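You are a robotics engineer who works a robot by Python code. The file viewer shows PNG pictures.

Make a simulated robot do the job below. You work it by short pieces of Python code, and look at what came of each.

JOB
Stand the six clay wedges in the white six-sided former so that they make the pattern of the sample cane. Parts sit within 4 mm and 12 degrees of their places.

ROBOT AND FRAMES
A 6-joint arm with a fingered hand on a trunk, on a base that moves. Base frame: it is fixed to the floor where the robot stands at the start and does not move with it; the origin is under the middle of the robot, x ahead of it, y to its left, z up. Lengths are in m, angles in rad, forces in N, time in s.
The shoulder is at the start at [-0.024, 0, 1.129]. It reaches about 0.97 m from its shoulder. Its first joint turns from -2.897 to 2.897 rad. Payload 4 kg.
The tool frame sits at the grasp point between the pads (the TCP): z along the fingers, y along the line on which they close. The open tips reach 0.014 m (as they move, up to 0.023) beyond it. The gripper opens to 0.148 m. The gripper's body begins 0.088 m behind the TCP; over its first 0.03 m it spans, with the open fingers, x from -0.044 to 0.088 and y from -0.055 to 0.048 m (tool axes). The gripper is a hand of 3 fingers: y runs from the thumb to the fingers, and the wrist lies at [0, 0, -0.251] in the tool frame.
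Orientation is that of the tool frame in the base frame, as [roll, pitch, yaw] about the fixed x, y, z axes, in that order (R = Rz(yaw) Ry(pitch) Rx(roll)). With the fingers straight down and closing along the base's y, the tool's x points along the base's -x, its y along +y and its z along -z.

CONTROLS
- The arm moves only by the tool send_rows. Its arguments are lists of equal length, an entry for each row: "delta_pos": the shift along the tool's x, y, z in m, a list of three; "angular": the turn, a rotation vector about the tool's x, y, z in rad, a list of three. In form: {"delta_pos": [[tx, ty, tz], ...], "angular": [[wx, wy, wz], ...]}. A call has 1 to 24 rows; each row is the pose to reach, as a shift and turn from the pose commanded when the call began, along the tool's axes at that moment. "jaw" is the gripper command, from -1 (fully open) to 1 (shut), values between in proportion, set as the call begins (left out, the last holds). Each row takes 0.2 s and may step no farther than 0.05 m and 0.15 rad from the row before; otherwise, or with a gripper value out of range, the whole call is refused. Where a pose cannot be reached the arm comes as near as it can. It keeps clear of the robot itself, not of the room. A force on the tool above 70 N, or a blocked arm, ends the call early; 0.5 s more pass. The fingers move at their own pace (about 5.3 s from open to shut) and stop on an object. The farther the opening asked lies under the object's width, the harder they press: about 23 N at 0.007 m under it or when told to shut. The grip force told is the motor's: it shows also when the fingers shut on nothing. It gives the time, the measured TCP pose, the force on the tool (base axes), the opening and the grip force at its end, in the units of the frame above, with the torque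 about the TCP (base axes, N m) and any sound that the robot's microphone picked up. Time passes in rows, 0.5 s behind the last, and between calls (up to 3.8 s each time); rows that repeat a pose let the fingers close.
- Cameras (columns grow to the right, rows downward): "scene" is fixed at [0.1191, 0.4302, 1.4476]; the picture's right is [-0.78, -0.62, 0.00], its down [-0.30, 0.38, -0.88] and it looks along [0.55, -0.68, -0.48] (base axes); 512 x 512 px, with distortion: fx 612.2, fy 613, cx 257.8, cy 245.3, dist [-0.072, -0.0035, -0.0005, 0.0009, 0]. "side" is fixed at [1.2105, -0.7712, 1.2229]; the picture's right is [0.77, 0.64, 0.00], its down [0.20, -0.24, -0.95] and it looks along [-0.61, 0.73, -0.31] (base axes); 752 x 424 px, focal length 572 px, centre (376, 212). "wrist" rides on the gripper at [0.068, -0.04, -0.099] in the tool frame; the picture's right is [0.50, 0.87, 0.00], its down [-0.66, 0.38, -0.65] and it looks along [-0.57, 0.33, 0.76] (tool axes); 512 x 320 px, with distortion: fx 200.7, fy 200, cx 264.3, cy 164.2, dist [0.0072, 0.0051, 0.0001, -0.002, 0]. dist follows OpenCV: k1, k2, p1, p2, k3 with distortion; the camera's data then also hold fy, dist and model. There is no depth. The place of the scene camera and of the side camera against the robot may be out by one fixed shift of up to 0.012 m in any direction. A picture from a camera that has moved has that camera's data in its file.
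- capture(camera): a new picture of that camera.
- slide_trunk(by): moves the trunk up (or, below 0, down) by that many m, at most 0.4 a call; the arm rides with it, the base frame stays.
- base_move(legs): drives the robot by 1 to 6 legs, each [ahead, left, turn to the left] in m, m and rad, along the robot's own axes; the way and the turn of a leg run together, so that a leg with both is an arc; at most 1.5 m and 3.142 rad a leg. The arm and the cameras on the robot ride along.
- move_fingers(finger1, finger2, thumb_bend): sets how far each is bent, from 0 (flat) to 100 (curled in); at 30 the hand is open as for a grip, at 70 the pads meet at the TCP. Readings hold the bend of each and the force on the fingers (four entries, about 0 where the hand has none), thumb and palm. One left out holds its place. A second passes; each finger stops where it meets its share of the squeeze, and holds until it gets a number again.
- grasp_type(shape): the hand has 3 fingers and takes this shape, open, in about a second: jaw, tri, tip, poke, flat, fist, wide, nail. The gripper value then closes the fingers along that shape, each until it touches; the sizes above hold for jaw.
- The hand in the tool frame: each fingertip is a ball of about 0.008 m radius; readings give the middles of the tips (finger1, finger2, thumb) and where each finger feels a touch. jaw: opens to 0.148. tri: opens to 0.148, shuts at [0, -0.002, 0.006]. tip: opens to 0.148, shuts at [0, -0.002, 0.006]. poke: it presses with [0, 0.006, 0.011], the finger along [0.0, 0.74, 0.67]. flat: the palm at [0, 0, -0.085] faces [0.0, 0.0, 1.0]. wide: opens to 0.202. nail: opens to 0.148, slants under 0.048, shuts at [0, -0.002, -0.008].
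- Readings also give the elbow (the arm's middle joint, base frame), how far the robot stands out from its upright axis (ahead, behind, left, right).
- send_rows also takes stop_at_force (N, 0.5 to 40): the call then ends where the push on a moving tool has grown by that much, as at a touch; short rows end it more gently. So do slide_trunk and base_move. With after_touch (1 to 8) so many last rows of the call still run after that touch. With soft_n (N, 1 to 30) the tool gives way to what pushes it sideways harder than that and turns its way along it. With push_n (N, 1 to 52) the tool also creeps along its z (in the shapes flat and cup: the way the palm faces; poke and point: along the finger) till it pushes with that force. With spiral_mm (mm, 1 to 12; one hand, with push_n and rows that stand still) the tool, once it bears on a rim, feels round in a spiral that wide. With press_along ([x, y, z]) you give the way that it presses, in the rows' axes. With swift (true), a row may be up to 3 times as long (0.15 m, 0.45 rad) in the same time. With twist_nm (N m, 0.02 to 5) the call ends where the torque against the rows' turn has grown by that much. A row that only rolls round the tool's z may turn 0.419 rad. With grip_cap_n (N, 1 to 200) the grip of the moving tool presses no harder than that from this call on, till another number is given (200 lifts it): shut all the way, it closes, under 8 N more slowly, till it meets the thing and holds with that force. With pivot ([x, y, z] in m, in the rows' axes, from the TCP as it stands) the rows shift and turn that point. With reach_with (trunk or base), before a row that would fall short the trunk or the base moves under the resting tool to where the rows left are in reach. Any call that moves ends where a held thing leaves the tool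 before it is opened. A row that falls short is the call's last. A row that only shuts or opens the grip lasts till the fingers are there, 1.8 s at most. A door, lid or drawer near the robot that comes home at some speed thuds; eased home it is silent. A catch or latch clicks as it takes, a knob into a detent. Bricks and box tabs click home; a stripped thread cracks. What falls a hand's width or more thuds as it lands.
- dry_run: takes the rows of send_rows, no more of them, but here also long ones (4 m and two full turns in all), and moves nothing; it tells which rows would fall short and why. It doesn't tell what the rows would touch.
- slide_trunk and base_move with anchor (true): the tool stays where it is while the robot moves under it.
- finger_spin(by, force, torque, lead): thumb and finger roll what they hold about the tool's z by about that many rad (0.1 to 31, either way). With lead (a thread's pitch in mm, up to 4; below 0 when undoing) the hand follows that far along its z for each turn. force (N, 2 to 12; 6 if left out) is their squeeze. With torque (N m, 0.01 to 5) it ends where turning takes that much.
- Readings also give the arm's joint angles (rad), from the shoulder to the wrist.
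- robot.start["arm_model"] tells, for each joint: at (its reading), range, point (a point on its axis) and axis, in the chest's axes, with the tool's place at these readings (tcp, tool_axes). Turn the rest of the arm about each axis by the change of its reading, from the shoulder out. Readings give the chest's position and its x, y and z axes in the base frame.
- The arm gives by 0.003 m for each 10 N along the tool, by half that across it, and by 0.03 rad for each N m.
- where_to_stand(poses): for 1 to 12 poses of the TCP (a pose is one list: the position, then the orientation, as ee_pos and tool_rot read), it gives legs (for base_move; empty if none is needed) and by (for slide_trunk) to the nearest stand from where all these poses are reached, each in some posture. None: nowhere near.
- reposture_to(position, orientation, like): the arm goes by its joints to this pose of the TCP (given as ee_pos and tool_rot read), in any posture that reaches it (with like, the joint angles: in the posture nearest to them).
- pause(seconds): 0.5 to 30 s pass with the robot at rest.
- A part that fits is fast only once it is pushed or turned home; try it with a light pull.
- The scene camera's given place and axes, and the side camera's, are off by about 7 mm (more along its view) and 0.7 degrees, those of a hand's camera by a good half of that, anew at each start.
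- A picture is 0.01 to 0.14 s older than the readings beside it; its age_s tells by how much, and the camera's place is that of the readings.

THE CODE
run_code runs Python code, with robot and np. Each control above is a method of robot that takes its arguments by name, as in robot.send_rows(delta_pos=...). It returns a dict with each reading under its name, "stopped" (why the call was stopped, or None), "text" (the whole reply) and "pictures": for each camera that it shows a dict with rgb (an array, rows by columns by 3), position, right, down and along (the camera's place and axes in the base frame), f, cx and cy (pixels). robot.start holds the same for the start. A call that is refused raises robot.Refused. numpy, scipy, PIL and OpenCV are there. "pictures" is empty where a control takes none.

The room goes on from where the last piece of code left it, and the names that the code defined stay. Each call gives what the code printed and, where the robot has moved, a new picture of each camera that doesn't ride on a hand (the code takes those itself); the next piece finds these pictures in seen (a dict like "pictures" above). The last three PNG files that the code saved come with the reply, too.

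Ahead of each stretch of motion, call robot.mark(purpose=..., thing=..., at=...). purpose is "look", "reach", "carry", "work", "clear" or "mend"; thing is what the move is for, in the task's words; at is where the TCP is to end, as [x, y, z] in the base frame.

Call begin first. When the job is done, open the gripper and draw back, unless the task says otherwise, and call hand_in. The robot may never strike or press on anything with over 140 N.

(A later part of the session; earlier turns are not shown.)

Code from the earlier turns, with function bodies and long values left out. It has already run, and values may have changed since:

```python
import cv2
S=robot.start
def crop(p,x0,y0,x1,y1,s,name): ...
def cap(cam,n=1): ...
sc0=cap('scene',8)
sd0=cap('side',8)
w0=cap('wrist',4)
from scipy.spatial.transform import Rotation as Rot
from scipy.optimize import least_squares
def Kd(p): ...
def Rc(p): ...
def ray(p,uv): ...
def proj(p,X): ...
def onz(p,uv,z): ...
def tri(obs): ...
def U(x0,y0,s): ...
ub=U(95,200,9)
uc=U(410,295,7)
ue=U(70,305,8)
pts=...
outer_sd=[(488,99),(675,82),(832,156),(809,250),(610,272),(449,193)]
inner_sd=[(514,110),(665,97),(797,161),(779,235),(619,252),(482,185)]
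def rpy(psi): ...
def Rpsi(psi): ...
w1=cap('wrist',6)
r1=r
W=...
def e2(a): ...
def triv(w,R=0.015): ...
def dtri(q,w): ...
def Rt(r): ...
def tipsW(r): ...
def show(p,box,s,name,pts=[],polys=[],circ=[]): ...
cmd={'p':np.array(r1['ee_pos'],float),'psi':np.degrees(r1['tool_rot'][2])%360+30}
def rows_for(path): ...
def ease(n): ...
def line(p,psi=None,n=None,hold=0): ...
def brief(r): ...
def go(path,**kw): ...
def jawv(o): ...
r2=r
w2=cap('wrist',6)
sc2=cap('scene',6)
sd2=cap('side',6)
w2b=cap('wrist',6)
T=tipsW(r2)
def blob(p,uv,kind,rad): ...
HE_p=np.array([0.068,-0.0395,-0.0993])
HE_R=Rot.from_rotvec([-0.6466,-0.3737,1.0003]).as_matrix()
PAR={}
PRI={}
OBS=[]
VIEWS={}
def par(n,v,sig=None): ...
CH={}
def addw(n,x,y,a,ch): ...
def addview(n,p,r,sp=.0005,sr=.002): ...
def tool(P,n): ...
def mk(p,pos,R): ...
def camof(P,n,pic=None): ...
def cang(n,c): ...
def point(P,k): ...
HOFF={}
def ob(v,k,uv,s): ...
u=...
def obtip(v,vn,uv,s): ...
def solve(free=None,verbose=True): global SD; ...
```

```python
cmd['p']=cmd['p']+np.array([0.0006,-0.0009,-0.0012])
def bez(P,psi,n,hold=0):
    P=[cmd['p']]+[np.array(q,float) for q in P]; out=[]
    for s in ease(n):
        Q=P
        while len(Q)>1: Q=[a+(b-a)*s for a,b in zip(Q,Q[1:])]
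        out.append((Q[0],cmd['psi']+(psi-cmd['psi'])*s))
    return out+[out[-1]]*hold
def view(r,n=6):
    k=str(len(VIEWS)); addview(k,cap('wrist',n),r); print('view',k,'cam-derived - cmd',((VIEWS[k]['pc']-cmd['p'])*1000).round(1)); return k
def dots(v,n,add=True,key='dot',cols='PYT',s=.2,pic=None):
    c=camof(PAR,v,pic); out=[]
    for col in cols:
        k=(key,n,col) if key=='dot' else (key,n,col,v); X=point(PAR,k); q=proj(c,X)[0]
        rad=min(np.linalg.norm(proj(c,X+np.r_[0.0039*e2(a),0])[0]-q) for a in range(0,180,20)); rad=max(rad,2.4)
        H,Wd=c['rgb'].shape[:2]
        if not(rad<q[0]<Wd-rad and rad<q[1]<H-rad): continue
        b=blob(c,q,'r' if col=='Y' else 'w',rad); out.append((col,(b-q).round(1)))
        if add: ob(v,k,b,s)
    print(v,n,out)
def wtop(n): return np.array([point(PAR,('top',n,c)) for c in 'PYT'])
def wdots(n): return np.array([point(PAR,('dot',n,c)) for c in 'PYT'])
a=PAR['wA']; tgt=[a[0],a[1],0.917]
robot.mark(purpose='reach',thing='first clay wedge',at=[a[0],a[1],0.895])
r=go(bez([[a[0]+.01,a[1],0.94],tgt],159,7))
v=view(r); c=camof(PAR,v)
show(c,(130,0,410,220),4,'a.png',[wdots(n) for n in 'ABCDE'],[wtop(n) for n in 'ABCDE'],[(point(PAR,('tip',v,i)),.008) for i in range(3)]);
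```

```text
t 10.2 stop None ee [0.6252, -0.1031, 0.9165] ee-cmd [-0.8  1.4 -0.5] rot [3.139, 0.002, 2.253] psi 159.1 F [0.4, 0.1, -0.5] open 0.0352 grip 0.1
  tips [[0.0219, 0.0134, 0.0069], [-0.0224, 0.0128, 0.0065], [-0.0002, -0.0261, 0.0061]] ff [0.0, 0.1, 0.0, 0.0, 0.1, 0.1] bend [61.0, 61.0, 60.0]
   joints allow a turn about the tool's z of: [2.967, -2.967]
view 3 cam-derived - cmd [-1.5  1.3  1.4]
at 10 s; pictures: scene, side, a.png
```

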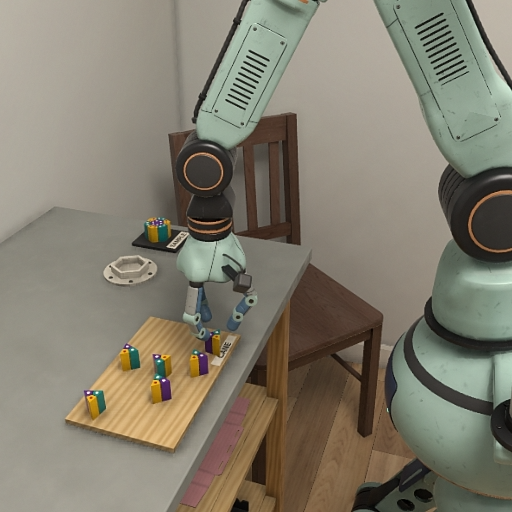

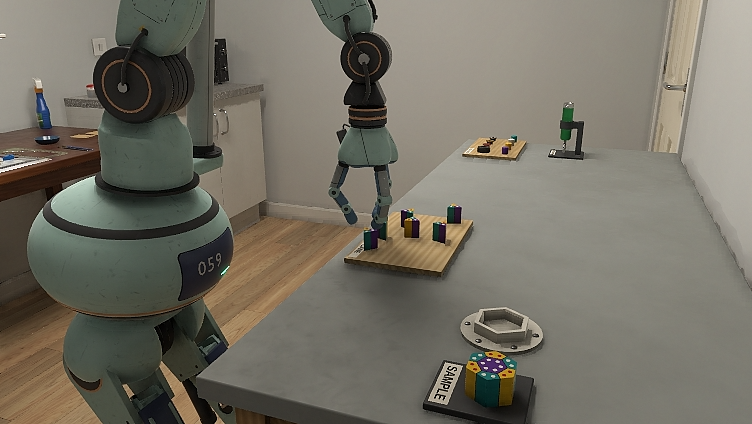

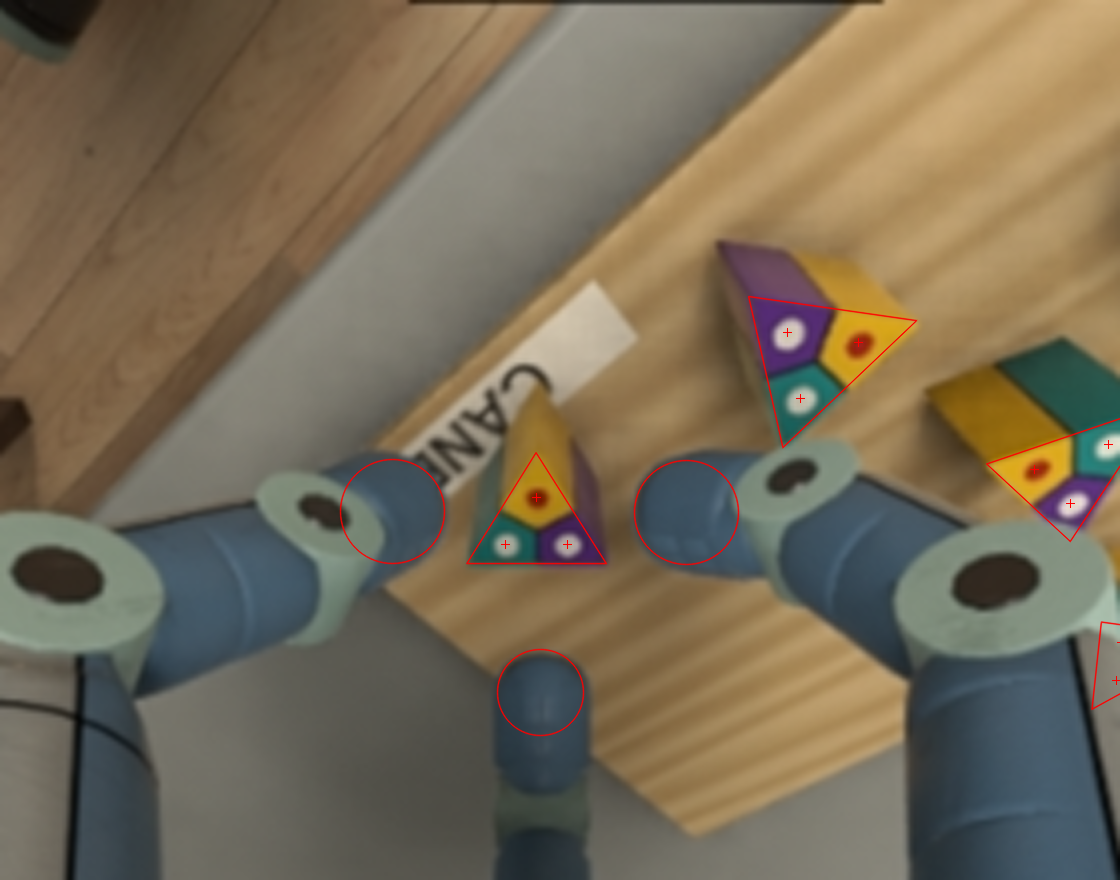

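```python
for n in 'ADC': dots(v,n)
u=U(130,0,4); ob(v,('bd',1),u(695,838),.6); ob(v,('bot','D','P'),u(716,240),.6); ob(v,('bot','C','Y'),u(924,392),.6); ob(v,('bot','C','T'),u(1063,335),.6)
solve(); print(PAR['wg'],PAR['wA'],PAR['he'],PAR['v'+v]); tp,tR=tool(PAR,v); print(tp,tp-cmd['p'])
a=PAR['wA']; want=np.array([a[0],a[1],PAR['wg'][0]+0.0065-0.005])
tgt=cmd['p']+want-tp
r=go(line(tgt,a[2]+120,n=4))
v=view(r); dots(v,'A',add=False)
r=go([(cmd['p'],cmd['psi'])]*2,jaw=1.0,grip_cap_n=5)
print(r['text'])
v=view(r); c=camof(PAR,v)
show(c,(190,70,340,200),7,'a.png',[wdots(n) for n in 'A'],[wtop(n) for n in 'A'],[(point(PAR,('tip',v,i)),.008) for i in range(3)]);
crop(cap('side',4),335,190,415,270,12,'b.png');
```

```text
3 A [('P', array([0.3, 0.3])), ('Y', array([0.4, 0.3])), ('T', array([0.2, 0.2]))]
3 D [('P', array([0.5, 0.5])), ('Y', array([0.4, 0.7])), ('T', array([0.3, 0.4]))]
3 C [('P', array([0.7, 0.4])), ('Y', array([0.7, 0.3])), ('T', array([0.8, 0.4]))]
0 3 rms 0.25 []
1 32 rms 0.26 []
2 33 rms 0.57 [(('bot', 'B', 'P'), array([-0.1,  2.8]))]
3 13 rms 0.23 []
sc 41 rms 0.2 []
sd 40 rms 0.25 []
[0.8934 0.0065 0.0151 0.0322] [ 0.6261 -0.1045 38.8882] [-0.0014  0.0012 -0.002  -0.0002 -0.0055  0.0027] [-0.     -0.0001 -0.0002 -0.0005  0.0003  0.0003]
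[ 0.6248 -0.1032  0.9172] [-0.0012  0.0012  0.0002]
t 11.5 stop None ee [0.6265, -0.1047, 0.8954] ee-cmd [-0.7  1.   0.7] rot [3.139, 0.002, 2.253] psi 159.1 F [-0.4, 0.3, 0.2] open 0.0352 grip 0.1
  tips [[0.0219, 0.0134, 0.0069], [-0.0224, 0.0128, 0.0065], [-0.0002, -0.0261, 0.0061]] ff [0.1, 0.1, 0.0, 0.1, 0.0, 0.1] bend [61.0, 61.0, 60.0]
   joints allow a turn about the tool's z of: [2.967, -2.967]
view 4 cam-derived - cmd [-1.8  2.4  1.1]
4 A [('P', array([-0.4,  0.1])), ('Y', array([-0.5,  0. ])), ('T', array([-0.5,  0.1]))]
t 12.8 stop None ee [0.6269, -0.1048, 0.8957] ee-cmd [-0.3  0.9  1. ] rot [3.139, 0.002, 2.253] psi 159.1 F [-0.4, -0.2, 0.1] open 0.0129 grip 5.2
  tips [[0.0118, 0.0061, 0.0055], [-0.0109, 0.0066, 0.0059], [-0.0003, -0.0148, 0.0059]] ff [4.5, 4.5, 0.0, 0.0, 4.2, 0.0] bend [67.0, 67.0, 66.0]
   mean force: [0.08, 0.16, 0.18]
   touch: [[0.0072, 0.003, 0.0056], [-0.0056, 0.0036, 0.0062], [-0.0002, -0.009, 0.006]]
   joints allow a turn about the tool's z of: [2.967, -2.967]
time: 12.8
ee_pos: [0.6269, -0.1048, 0.8957]
tool_rot: [3.139, 0.002, 2.253]
contact_force: [-0.4, -0.2, 0.1]
mean force: [0.08, 0.16, 0.18]
moment: [0.01, 0.03, 0.0]
opening: 0.0129
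gripper_force: 5.2
shape: tri
bend: [67.0, 67.0, 66.0]
finger forces: [4.5, 4.5, 0.0, 0.0, 4.2, 0.0]
fingertips: [[0.0118, 0.0061, 0.0055], [-0.0109, 0.0066, 0.0059], [-0.0003, -0.0148, 0.0059]]
touch: [[0.0072, 0.003, 0.0056], [-0.0056, 0.0036, 0.0062], [-0.0002, -0.009, 0.006]]
joint angles: [-0.197, 0.316, 0.0, 2.306, -0.07, 0.393, -0.066]
elbow: [0.4867, -0.1991, 1.4487]
joints allow a turn about the tool's z of: [2.967, -2.967]
trunk travel left (down, up): [-0.278, 0.039]
robot x, y, heading: [0.3405, -0.2836, 0.356]
stands out: [0.386, 0.276, 0.352, 0.26]
chest position: [0.2897, -0.3042, 1.1335]
chest axes: [[0.9299, 0.3442, -0.1292], [-0.3472, 0.9378, 0.0], [0.1212, 0.0449, 0.9916]]
view 5 cam-derived - cmd [-1.4  2.2  1.5]
at 13 s; pictures: scene, side, a.png, b.png
```

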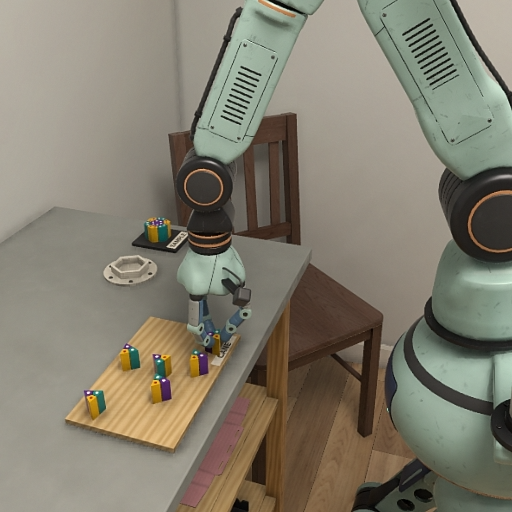

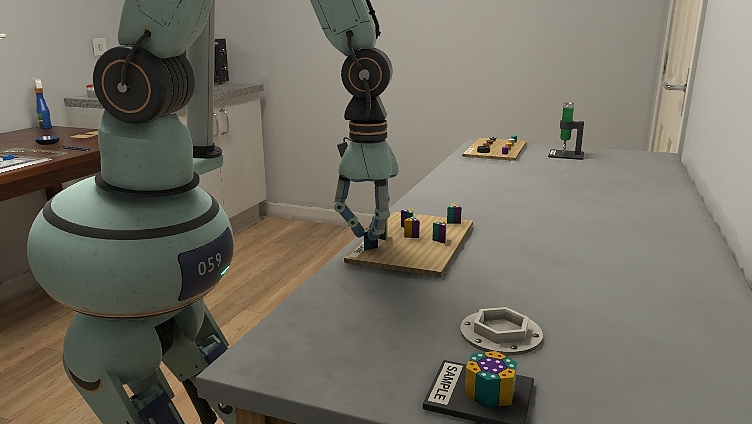

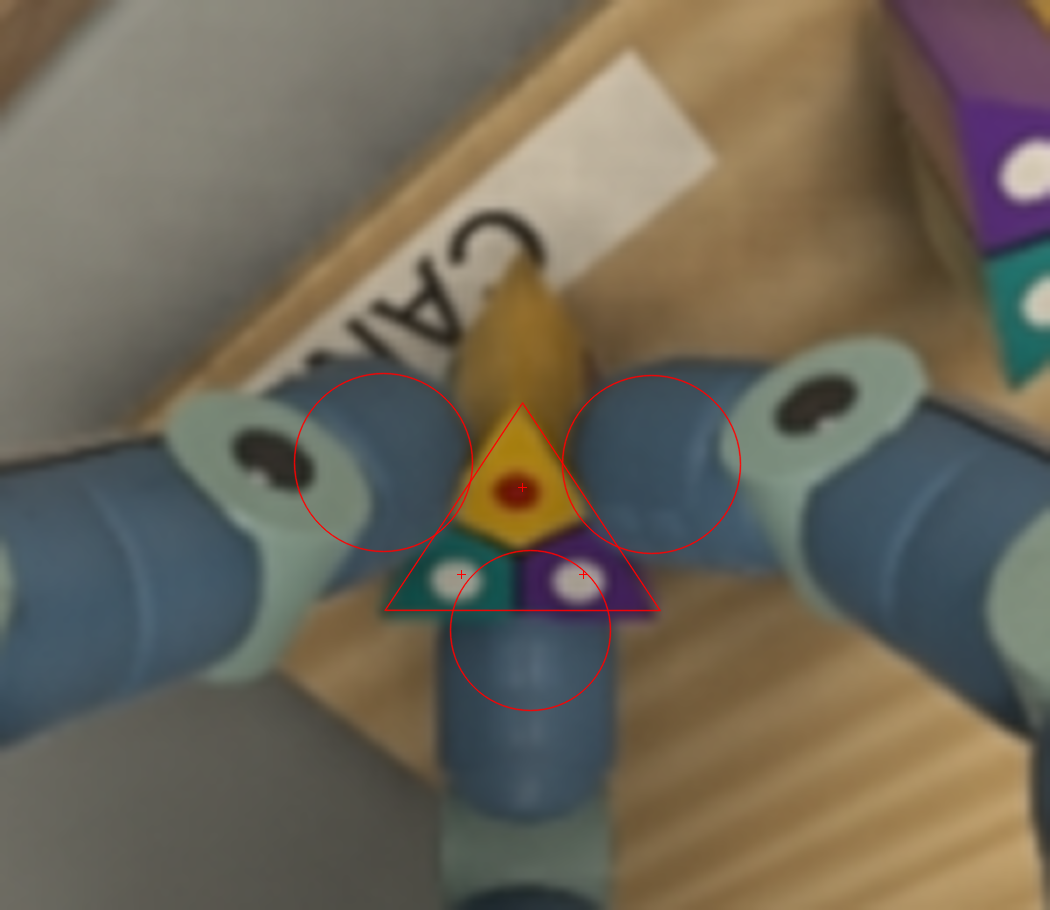

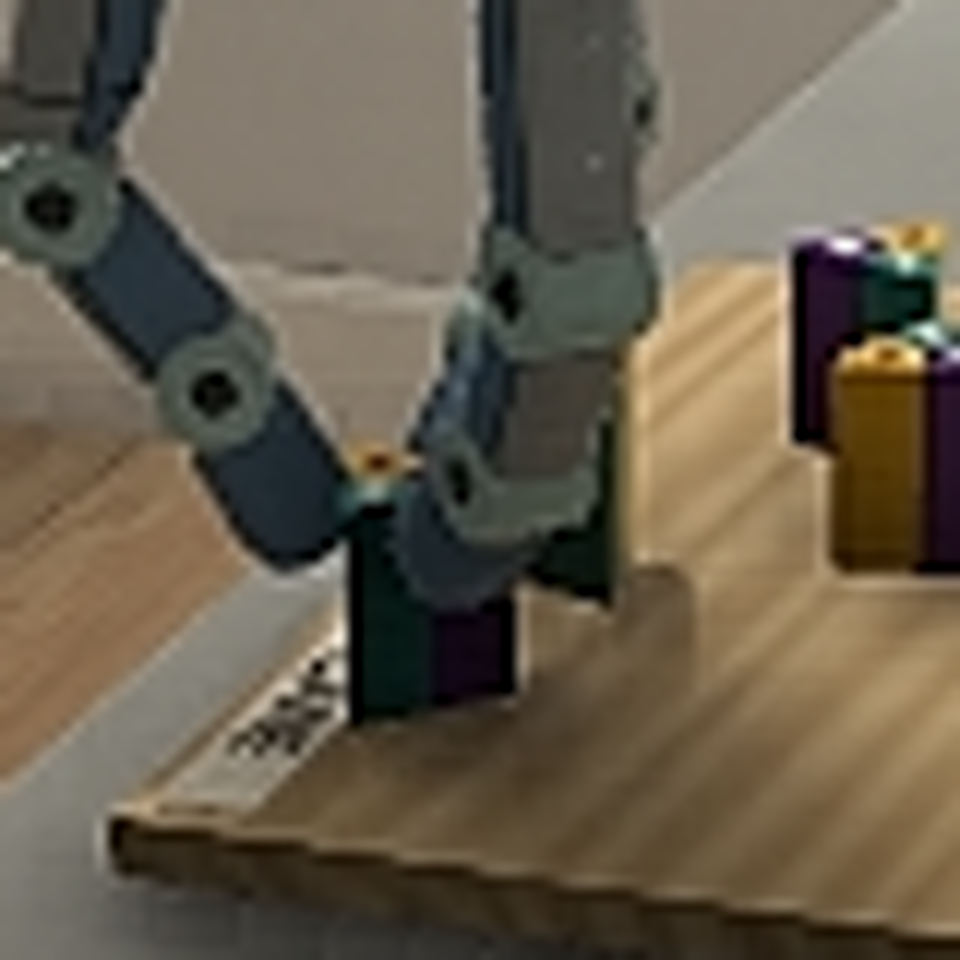

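```python
def wedge_from_dots(v,n,z,guess=None,pic=None):
    c=camof(PAR,v,pic); X=[]
    G=wdots(n) if guess is None else guess
    for col,g in zip('PYT',G):
        q=proj(c,g)[0]; rad=max(2.4,min(np.linalg.norm(proj(c,g+np.r_[0.0039*e2(a),0])[0]-q) for a in range(0,180,20)))
        X.append(onz(c,blob(c,q,'r' if col=='Y' else 'w',rad),z)[0])
    X=np.array(X); m=X.mean(0); z_=sum(complex(*(x-m)[:2])*np.exp(-1j*np.radians(cang(n,col))) for x,col in zip(X,'PYT'))/3
    return m,np.degrees(np.angle(z_)),abs(z_),X
dots('4','A'); dots('4','D',cols='PY'); dots('5','D',cols='PY')
solve(verbose=False)
m,ang,rad,X=wedge_from_dots(v,'A',PAR['wg'][0]); tp,tR=tool(PAR,v)
HELD=dict(n='A',c=tR.T@(m-tp),X=(X-tp)@tR); print(m,ang,rad,HELD,PAR['wA'])
def slot(phi,d):
    f=PAR['fm']; a=phi+f[2]+10; return f[:2]+(0.0151+d)*e2(a),(a+180)%360
xy,pa=slot(260,0.0015); tgt=np.r_[xy,0.917]
robot.mark(purpose='carry',thing='first clay wedge',at=[xy[0],xy[1],0.890])
r=go(bez([cmd['p']+[0,0,.05],cmd['p']+[0,0,.07],tgt+[0,0,.05],tgt],pa+120,18))
v=view(r); c=camof(PAR,v)
def fpolys(): return [np.array([point(PAR,(t,a)) for a in range(-10,350,60)]) for t in('in','out')]
def screws(): return np.array([point(PAR,('screw',a)) for a in range(20,380,60)])
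tp,tR=tool(PAR,v)
show(c,(170,55,360,215),6,'a.png',[screws(),tp+HELD['X']@tR.T],fpolys());
show(c,(170,55,360,215),6,'b.png')
sdA=cap('side',4);crop(sdA,445,255,555,365,9,'c.png');
```

```text
4 A [('P', array([-0.4,  0.1])), ('Y', array([-0.5,  0. ])), ('T', array([-0.5,  0.1]))]
4 D [('P', array([-0.2, -0. ])), ('Y', array([-0.1,  0.1]))]
5 D [('P', array([-0.2, -0.1])), ('Y', array([-0.2,  0.1]))]
[ 0.6266 -0.1051  0.8935] 38.91469015782999 0.006629223656594143 {'n': 'A', 'c': array([-0.0009, -0.0005,  0.0025]), 'X': array([[-0.0009,  0.0061,  0.0025],
       [ 0.0049, -0.0039,  0.0025],
       [-0.0066, -0.0038,  0.0025]])} [ 0.626  -0.1046 38.9023]
t 16.7 stop None ee [0.9165, -0.2079, 0.9172] ee-cmd [0.2 0.5 0.2] rot [-3.141, -0.002, 2.96] psi 199.6 F [-0.2, -0.6, 0.3] open 0.0129 grip 5.2
  tips [[0.0118, 0.0061, 0.0055], [-0.0109, 0.0066, 0.0059], [-0.0003, -0.0148, 0.0059]] ff [4.5, 4.4, 0.1, 0.1, 4.3, 0.0] bend [67.0, 67.0, 66.0]
   touch: [[0.0066, 0.0032, 0.0064], [-0.0062, 0.0033, 0.0063], [0.0001, -0.009, 0.0065]]
   joints allow a turn about the tool's z of: [4.189, -1.745]
view 6 cam-derived - cmd [-1.8  0.7  1.7]
at 17 s; pictures: scene, side, a.png, b.png, c.png
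```

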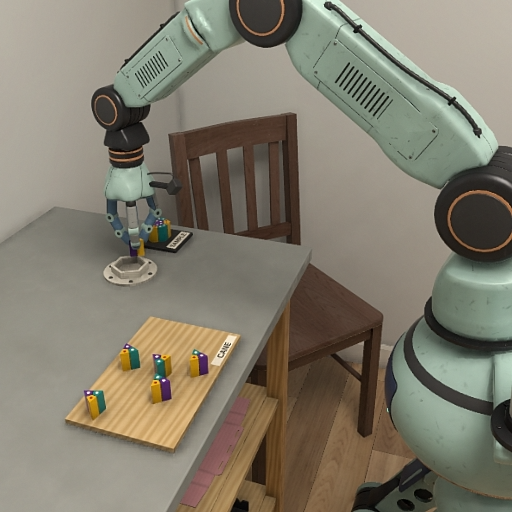

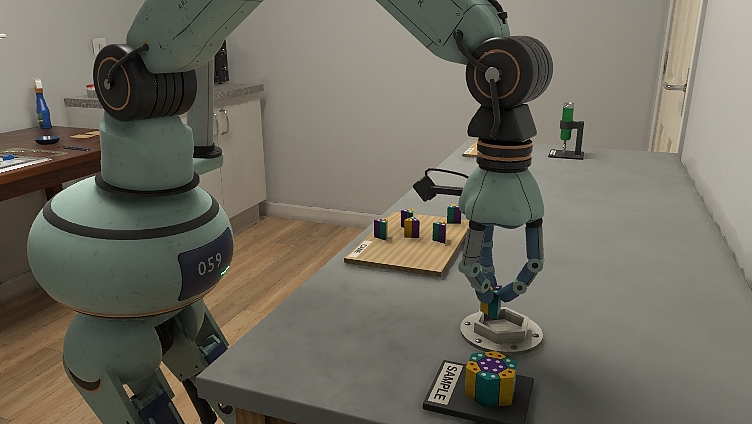

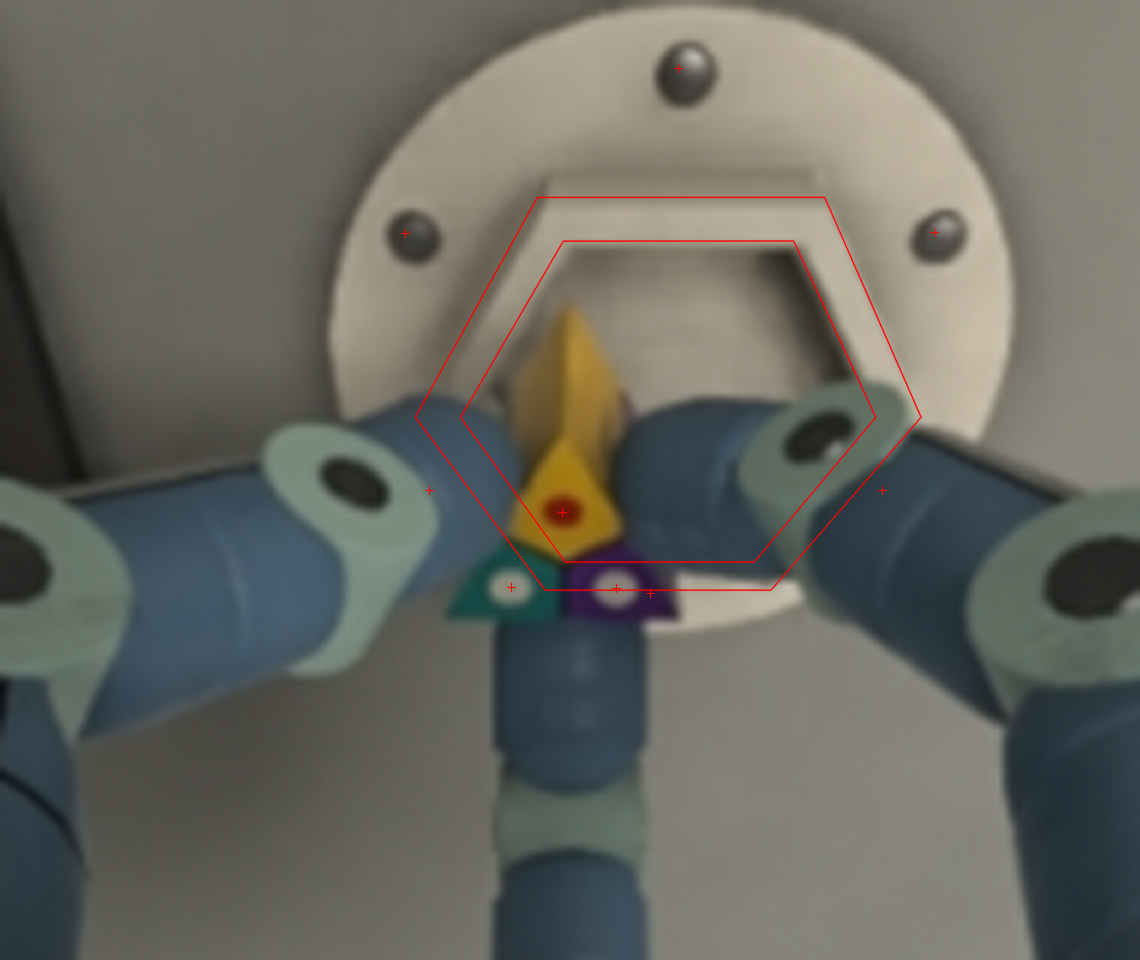

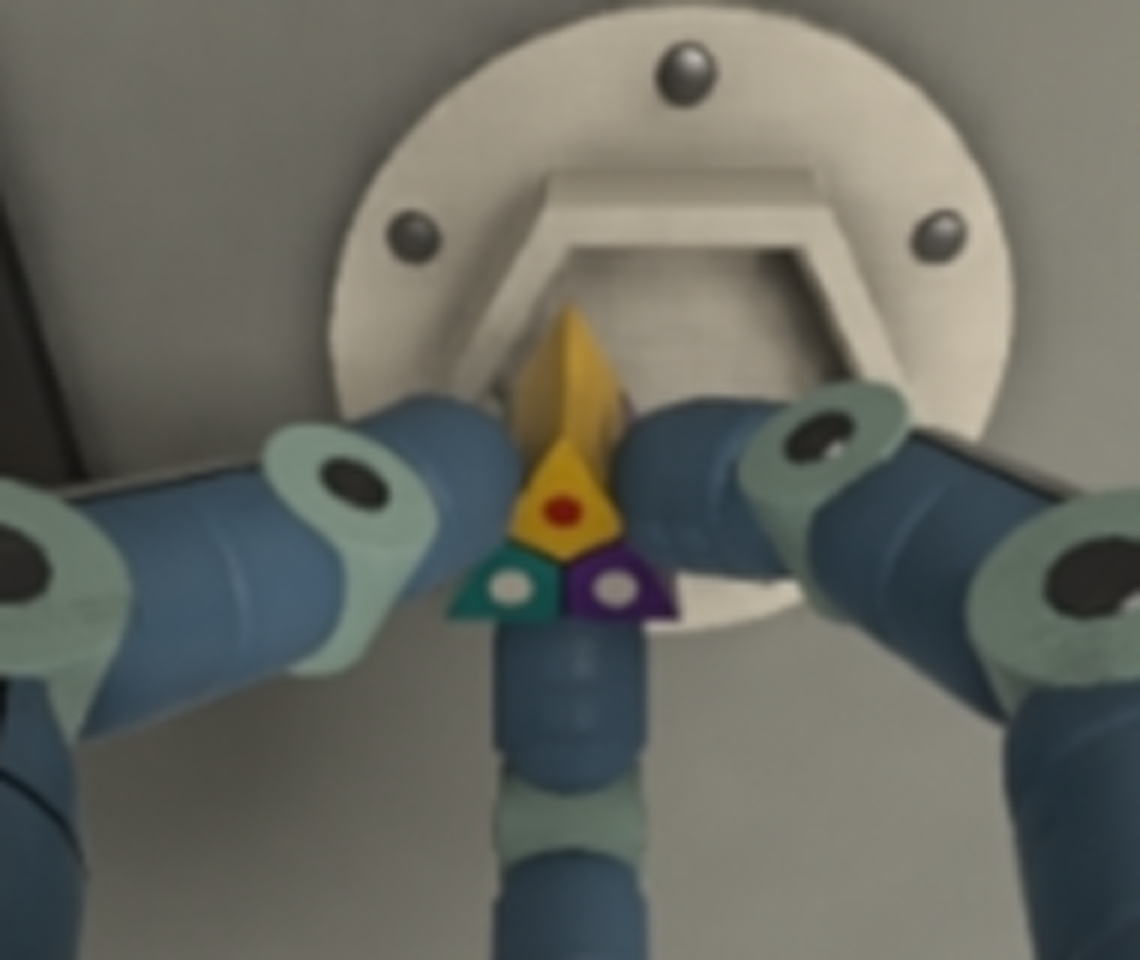

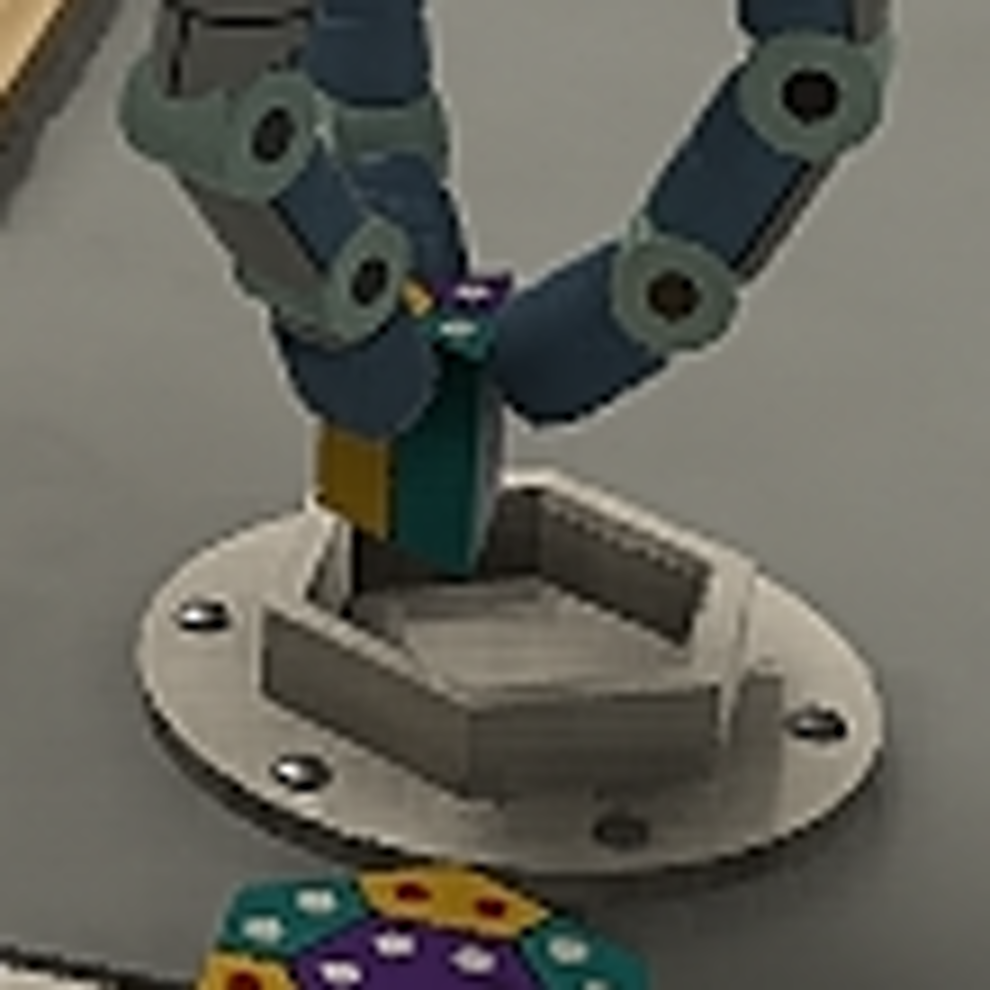

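```python
_point0=point
def point(P,k):
    if k[0]=='h':   # ('h',name,kind,colour,view)
        p,R=tool(P,k[4]); h=P['h'+k[1]]; g=P['wg']
        rad={'dot':g[1],'top':g[2],'bot':g[2],'ctop':0,'cbot':0}[k[2]]
        q=np.r_[rad*e2(h[5]-cang(k[1],k[3])),g[3] if k[2] in('bot','cbot') else 0]
        return p+R@(h[:3]+q+np.cross([h[3],h[4],0],q))
    return _point0(P,k)
def addheld(n,v):
    m,ang,rad,X=wedge_from_dots(v,n,PAR['wg'][0]); tp,tR=tool(PAR,v); d=tR.T@np.r_[e2(ang),0]
    print('held',n,m,ang,rad,'was',PAR['w'+n],'in tool',tR.T@(m-tp))
    par('h'+n,np.r_[tR.T@(m-tp),0,0,np.degrees(np.arctan2(d[1],d[0]))],[.002,.002,.0004,.02,.02,3])
def hdots(v,n,cols='PYT',cam=None,pic=None,s=.2):
    c=camof(PAR,cam or v,pic); out=[]
    for col in cols:
        k=('h',n,'dot',col,v); X=point(PAR,k); q=proj(c,X)[0]
        rad=max(2.4,min(np.linalg.norm(proj(c,X+np.r_[0.0039*e2(a),0])[0]-q) for a in range(0,180,20)))
        b=blob(c,q,'r' if col=='Y' else 'w',rad); out.append((col,(b-q).round(1))); ob(cam or v,k,b,s)
    print('hdots',v,n,out)
def hpoly(n,v,kind): return np.array([point(PAR,('h',n,kind,c,v)) for c in 'PYT'])
def rel(X,phi):
    f=PAR['fm']; a=phi+f[2]+10; d=X[:2]-f[:2]; return np.round([1000*(d@e2(a)-0.0151),1000*d@e2(a+90),1000*(X[2]-f[5])],1)
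def hstate(n,v,phi):
    t=point(PAR,('h',n,'ctop','P',v)); b=point(PAR,('h',n,'cbot','P',v)); p=point(PAR,('h',n,'top','P',v))-t
    ang=np.degrees(np.arctan2(p[1],p[0])); da=(ang-slot(phi,0)[1]+180)%360-180
    print('held',n,'top (out,side,over rim)',rel(t,phi),'bottom',rel(b,phi),'turn',round(da,1)); return t,b,da
addheld('A','5'); hdots(v,'A')
u=U(170,55,6)
for k,q in {('screw',200):(686,74),('screw',260):(414,237),('screw',140):(939,237),('in',230):(568,247),('in',170):(801,248),('out',230):(544,205),('out',170):(831,206),('h','A','bot','Y',v):(570,299),('h','A','top','T',v):(443,618),('h','A','top','P',v):(682,620)}.items(): ob(v,k,u(*q),.3 if k[0] in('screw','in') else .5)
u=U(445,255,9)
for k,q in {('h','A','dot','P',v):(472,292),('h','A','dot','T',v):(457,328),('h','A','bot','T',v):(472,577),('h','A','bot','Y',v):(316,497)}.items(): ob('sd',k,u(*q),.3 if k[2]=='dot' else .5)
solve(); print(PAR['fm'],SD['fm'],PAR['hA'],PAR['v'+v],PAR['he'],sep='\n'); print(tool(PAR,v)[0]-cmd['p'])
hstate('A',v,260)
show(camof(PAR,v),(170,55,360,215),6,'a.png',[screws()],fpolys()+[hpoly('A',v,'top'),hpoly('A',v,'bot')]);
show(camof(PAR,'sd',sdA),(445,255,555,365),9,'b.png',[screws()],fpolys()+[hpoly('A',v,'top'),hpoly('A',v,'bot')],[(point(PAR,('tip',v,i)),.008) for i in range(3)]);
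```

```text
held A [ 0.6266 -0.1051  0.8935] 38.91469015782999 0.006629223656594143 was [ 0.626  -0.1046 38.9023] in tool [-0.0009 -0.0005  0.0025]
hdots 6 A [('P', array([0. , 0.2])), ('Y', array([-0.1, -0.1])), ('T', array([-0.1, -0. ]))]
0 3 rms 0.26 []
1 32 rms 0.26 []
2 33 rms 0.56 [(('bot', 'B', 'P'), array([-0.1,  2.9]))]
3 13 rms 0.24 []
4 5 rms 0.03 []
5 2 rms 0.04 []
6 13 rms 0.15 []
sc 41 rms 0.22 []
sd 44 rms 0.27 []
[  0.9198  -0.1914 -10.2802   0.8553   0.042    0.8689   0.0355   0.0292]
[0.0006 0.0006 0.2083 0.0006 0.0002 0.0006 0.0002 0.0002]
[-0.0003 -0.001   0.0022 -0.0199  0.001  90.0003]
[-0.0001 -0.0003  0.0002 -0.0005 -0.0004  0.0002]
[-0.0014  0.0009 -0.0014  0.0004 -0.0061 -0.0002]
[-0.0009  0.0003  0.0012]
held A top (out,side,over rim) [ 3.2 -1.  47. ] bottom [ 2.6 -1.1 15. ] turn -0.1
at 17 s; pictures: a.png, b.png
```

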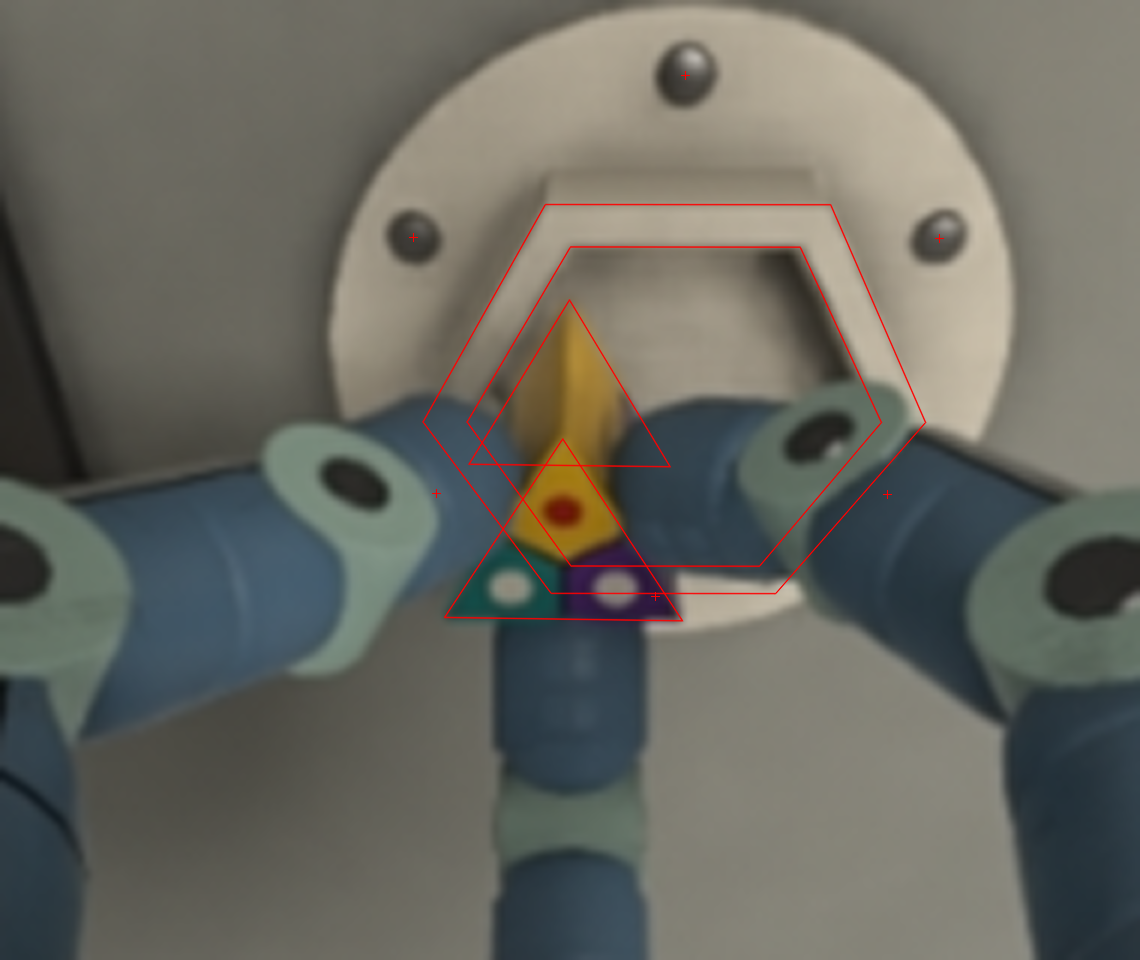

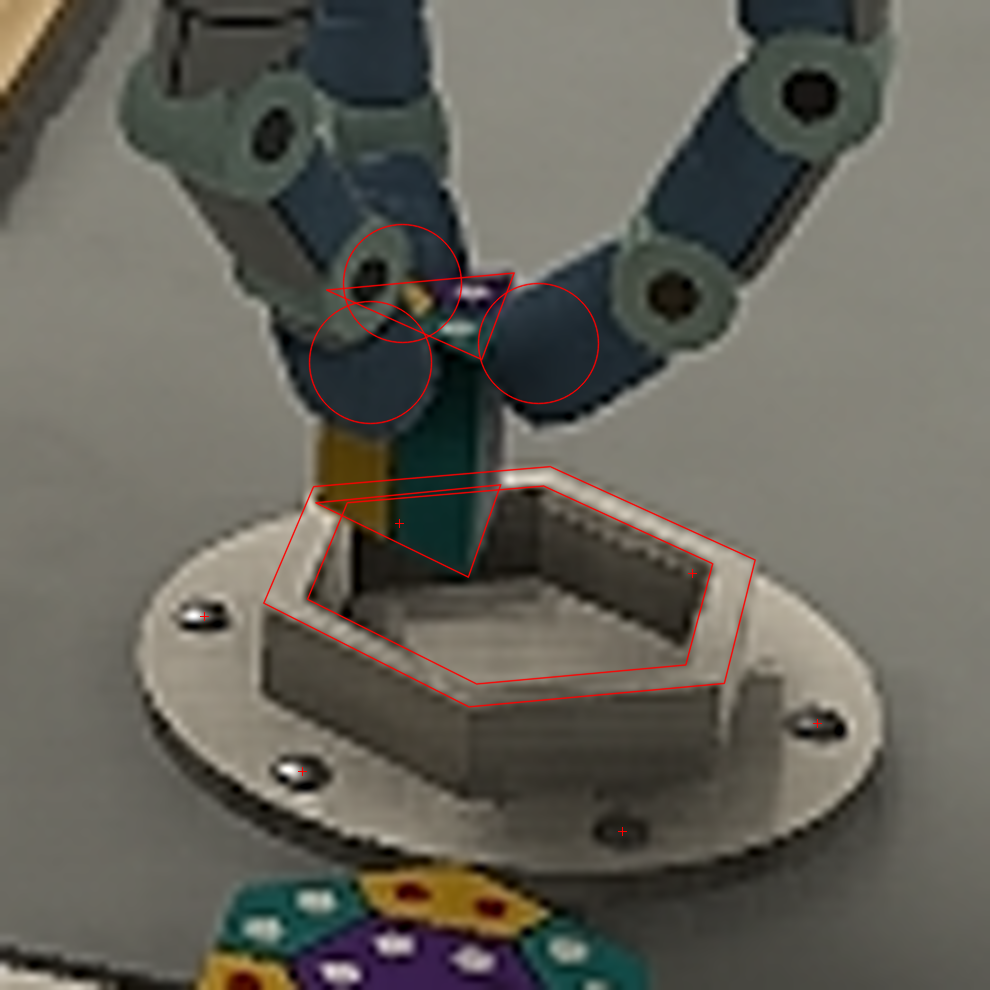

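```python
def aim(n,v,phi,d,zb,side=0):
    t,b,da=hstate(n,v,phi); xy,pa=slot(phi,d); xy=xy+side*e2(pa-90)
    return cmd['p']+np.r_[xy-(b[:2]*.7+t[:2]*.3),PAR['fm'][5]+zb-b[2]],cmd['psi']-da
p1,ps=aim('A',v,260,0.0012,0.0); p2,_=aim('A',v,260,0.0020,-0.011)
dz=lambda z:np.array([0,0,z])
path=[((cmd['p']+p1)/2+dz(.003),ps),(p1+dz(.004),ps),(p1+dz(-.002),ps),(p2+dz(.004),ps),(p2,ps),(p2-dz(.0015),ps),(p2-dz(.003),ps),(p2-dz(.004),ps)]
cmd_before=dict(cmd)
r=go(path,stop_at_force=2.0)
v=view(r); hdots(v,'A'); hstate('A',v,260)
sdA=cap('side',4)
show(camof(PAR,v),(170,65,370,225),6,'a.png',[screws()],fpolys()+[hpoly('A',v,'top'),hpoly('A',v,'bot')]);
show(camof(PAR,'sd',sdA),(445,255,555,365),9,'b.png',[screws()],[hpoly('A',v,'top')]);
```

```text
held A top (out,side,over rim) [ 3.2 -1.  47. ] bottom [ 2.6 -1.1 15. ] turn -0.1
held A top (out,side,over rim) [ 3.2 -1.  47. ] bottom [ 2.6 -1.1 15. ] turn -0.1
STOPPED time: 19.2
ee_pos: [0.919, -0.2065, 0.8891]
tool_rot: [-3.141, 0.0, 2.96]
contact_force: [0.0, 0.3, 0.3]
moment: [0.0, -0.02, 0.01]
opening: 0.0131
gripper_force: 4.9
shape: tri
bend: [67.0, 67.0, 66.0]
finger forces: [4.5, 4.5, 0.1, 0.0, 5.2, 0.1]
fingertips: [[0.0118, 0.0061, 0.0055], [-0.0109, 0.0066, 0.0059], [-0.0006, -0.0152, 0.0048]]
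touch: [[0.0072, 0.0031, 0.0063], [-0.0059, 0.0032, 0.0056], [-0.0002, -0.0091, 0.0051]]
joint angles: [0.213, 0.777, 0.0, 1.36, 0.035, 0.88, -1.269]
elbow: [0.6317, -0.243, 1.3308]
joints allow a turn about the tool's z of: [4.189, -1.745]
trunk travel left (down, up): [-0.278, 0.039]
robot x, y, heading: [0.3404, -0.2836, 0.356]
stands out: [0.627, 0.276, 0.352, 0.26]
chest position: [0.2896, -0.3042, 1.1335]
chest axes: [[0.93, 0.3443, -0.1291], [-0.3472, 0.9378, 0.0], [0.1211, 0.0448, 0.9916]]
stopped in row 8: the force on the tool changed by as much as was asked; the commanded pose now lies on the row's line, as far along as the tool got
t 19.2 stop stopped in row 8: the force on the tool changed by as much as was asked; the commanded pose now lies on the row's line, as far along as the tool got ee [0.919, -0.2065, 0.8891] ee-cmd [0. 0. 0.] rot [-3.141, 0.0, 2.96] psi 199.6 F [0.0, 0.3, 0.3] open 0.0131 grip 4.9
  tips [[0.0118, 0.0061, 0.0055], [-0.0109, 0.0066, 0.0059], [-0.0006, -0.0152, 0.0048]] ff [4.5, 4.5, 0.1, 0.0, 5.2, 0.1] bend [67.0, 67.0, 66.0]
   touch: [[0.0072, 0.0031, 0.0063], [-0.0059, 0.0032, 0.0056], [-0.0002, -0.0091, 0.0051]]
   joints allow a turn about the tool's z of: [4.189, -1.745]
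   stopped in row 8: the force on the tool changed by as much as was asked; the commanded pose now lies on the row's line, as far along as the tool got
view 7 cam-derived - cmd [-0.5 -0.1 -0.3]
hdots 7 A [('P', array([0.3, 0.3])), ('Y', array([0.4, 0.5])), ('T', array([0.3, 0.4]))]
held A top (out,side,over rim) [ 1.   2.  17.9] bottom [  0.4   1.9 -14.2] turn -0.2
at 19 s; pictures: scene, side, a.png, b.png
```

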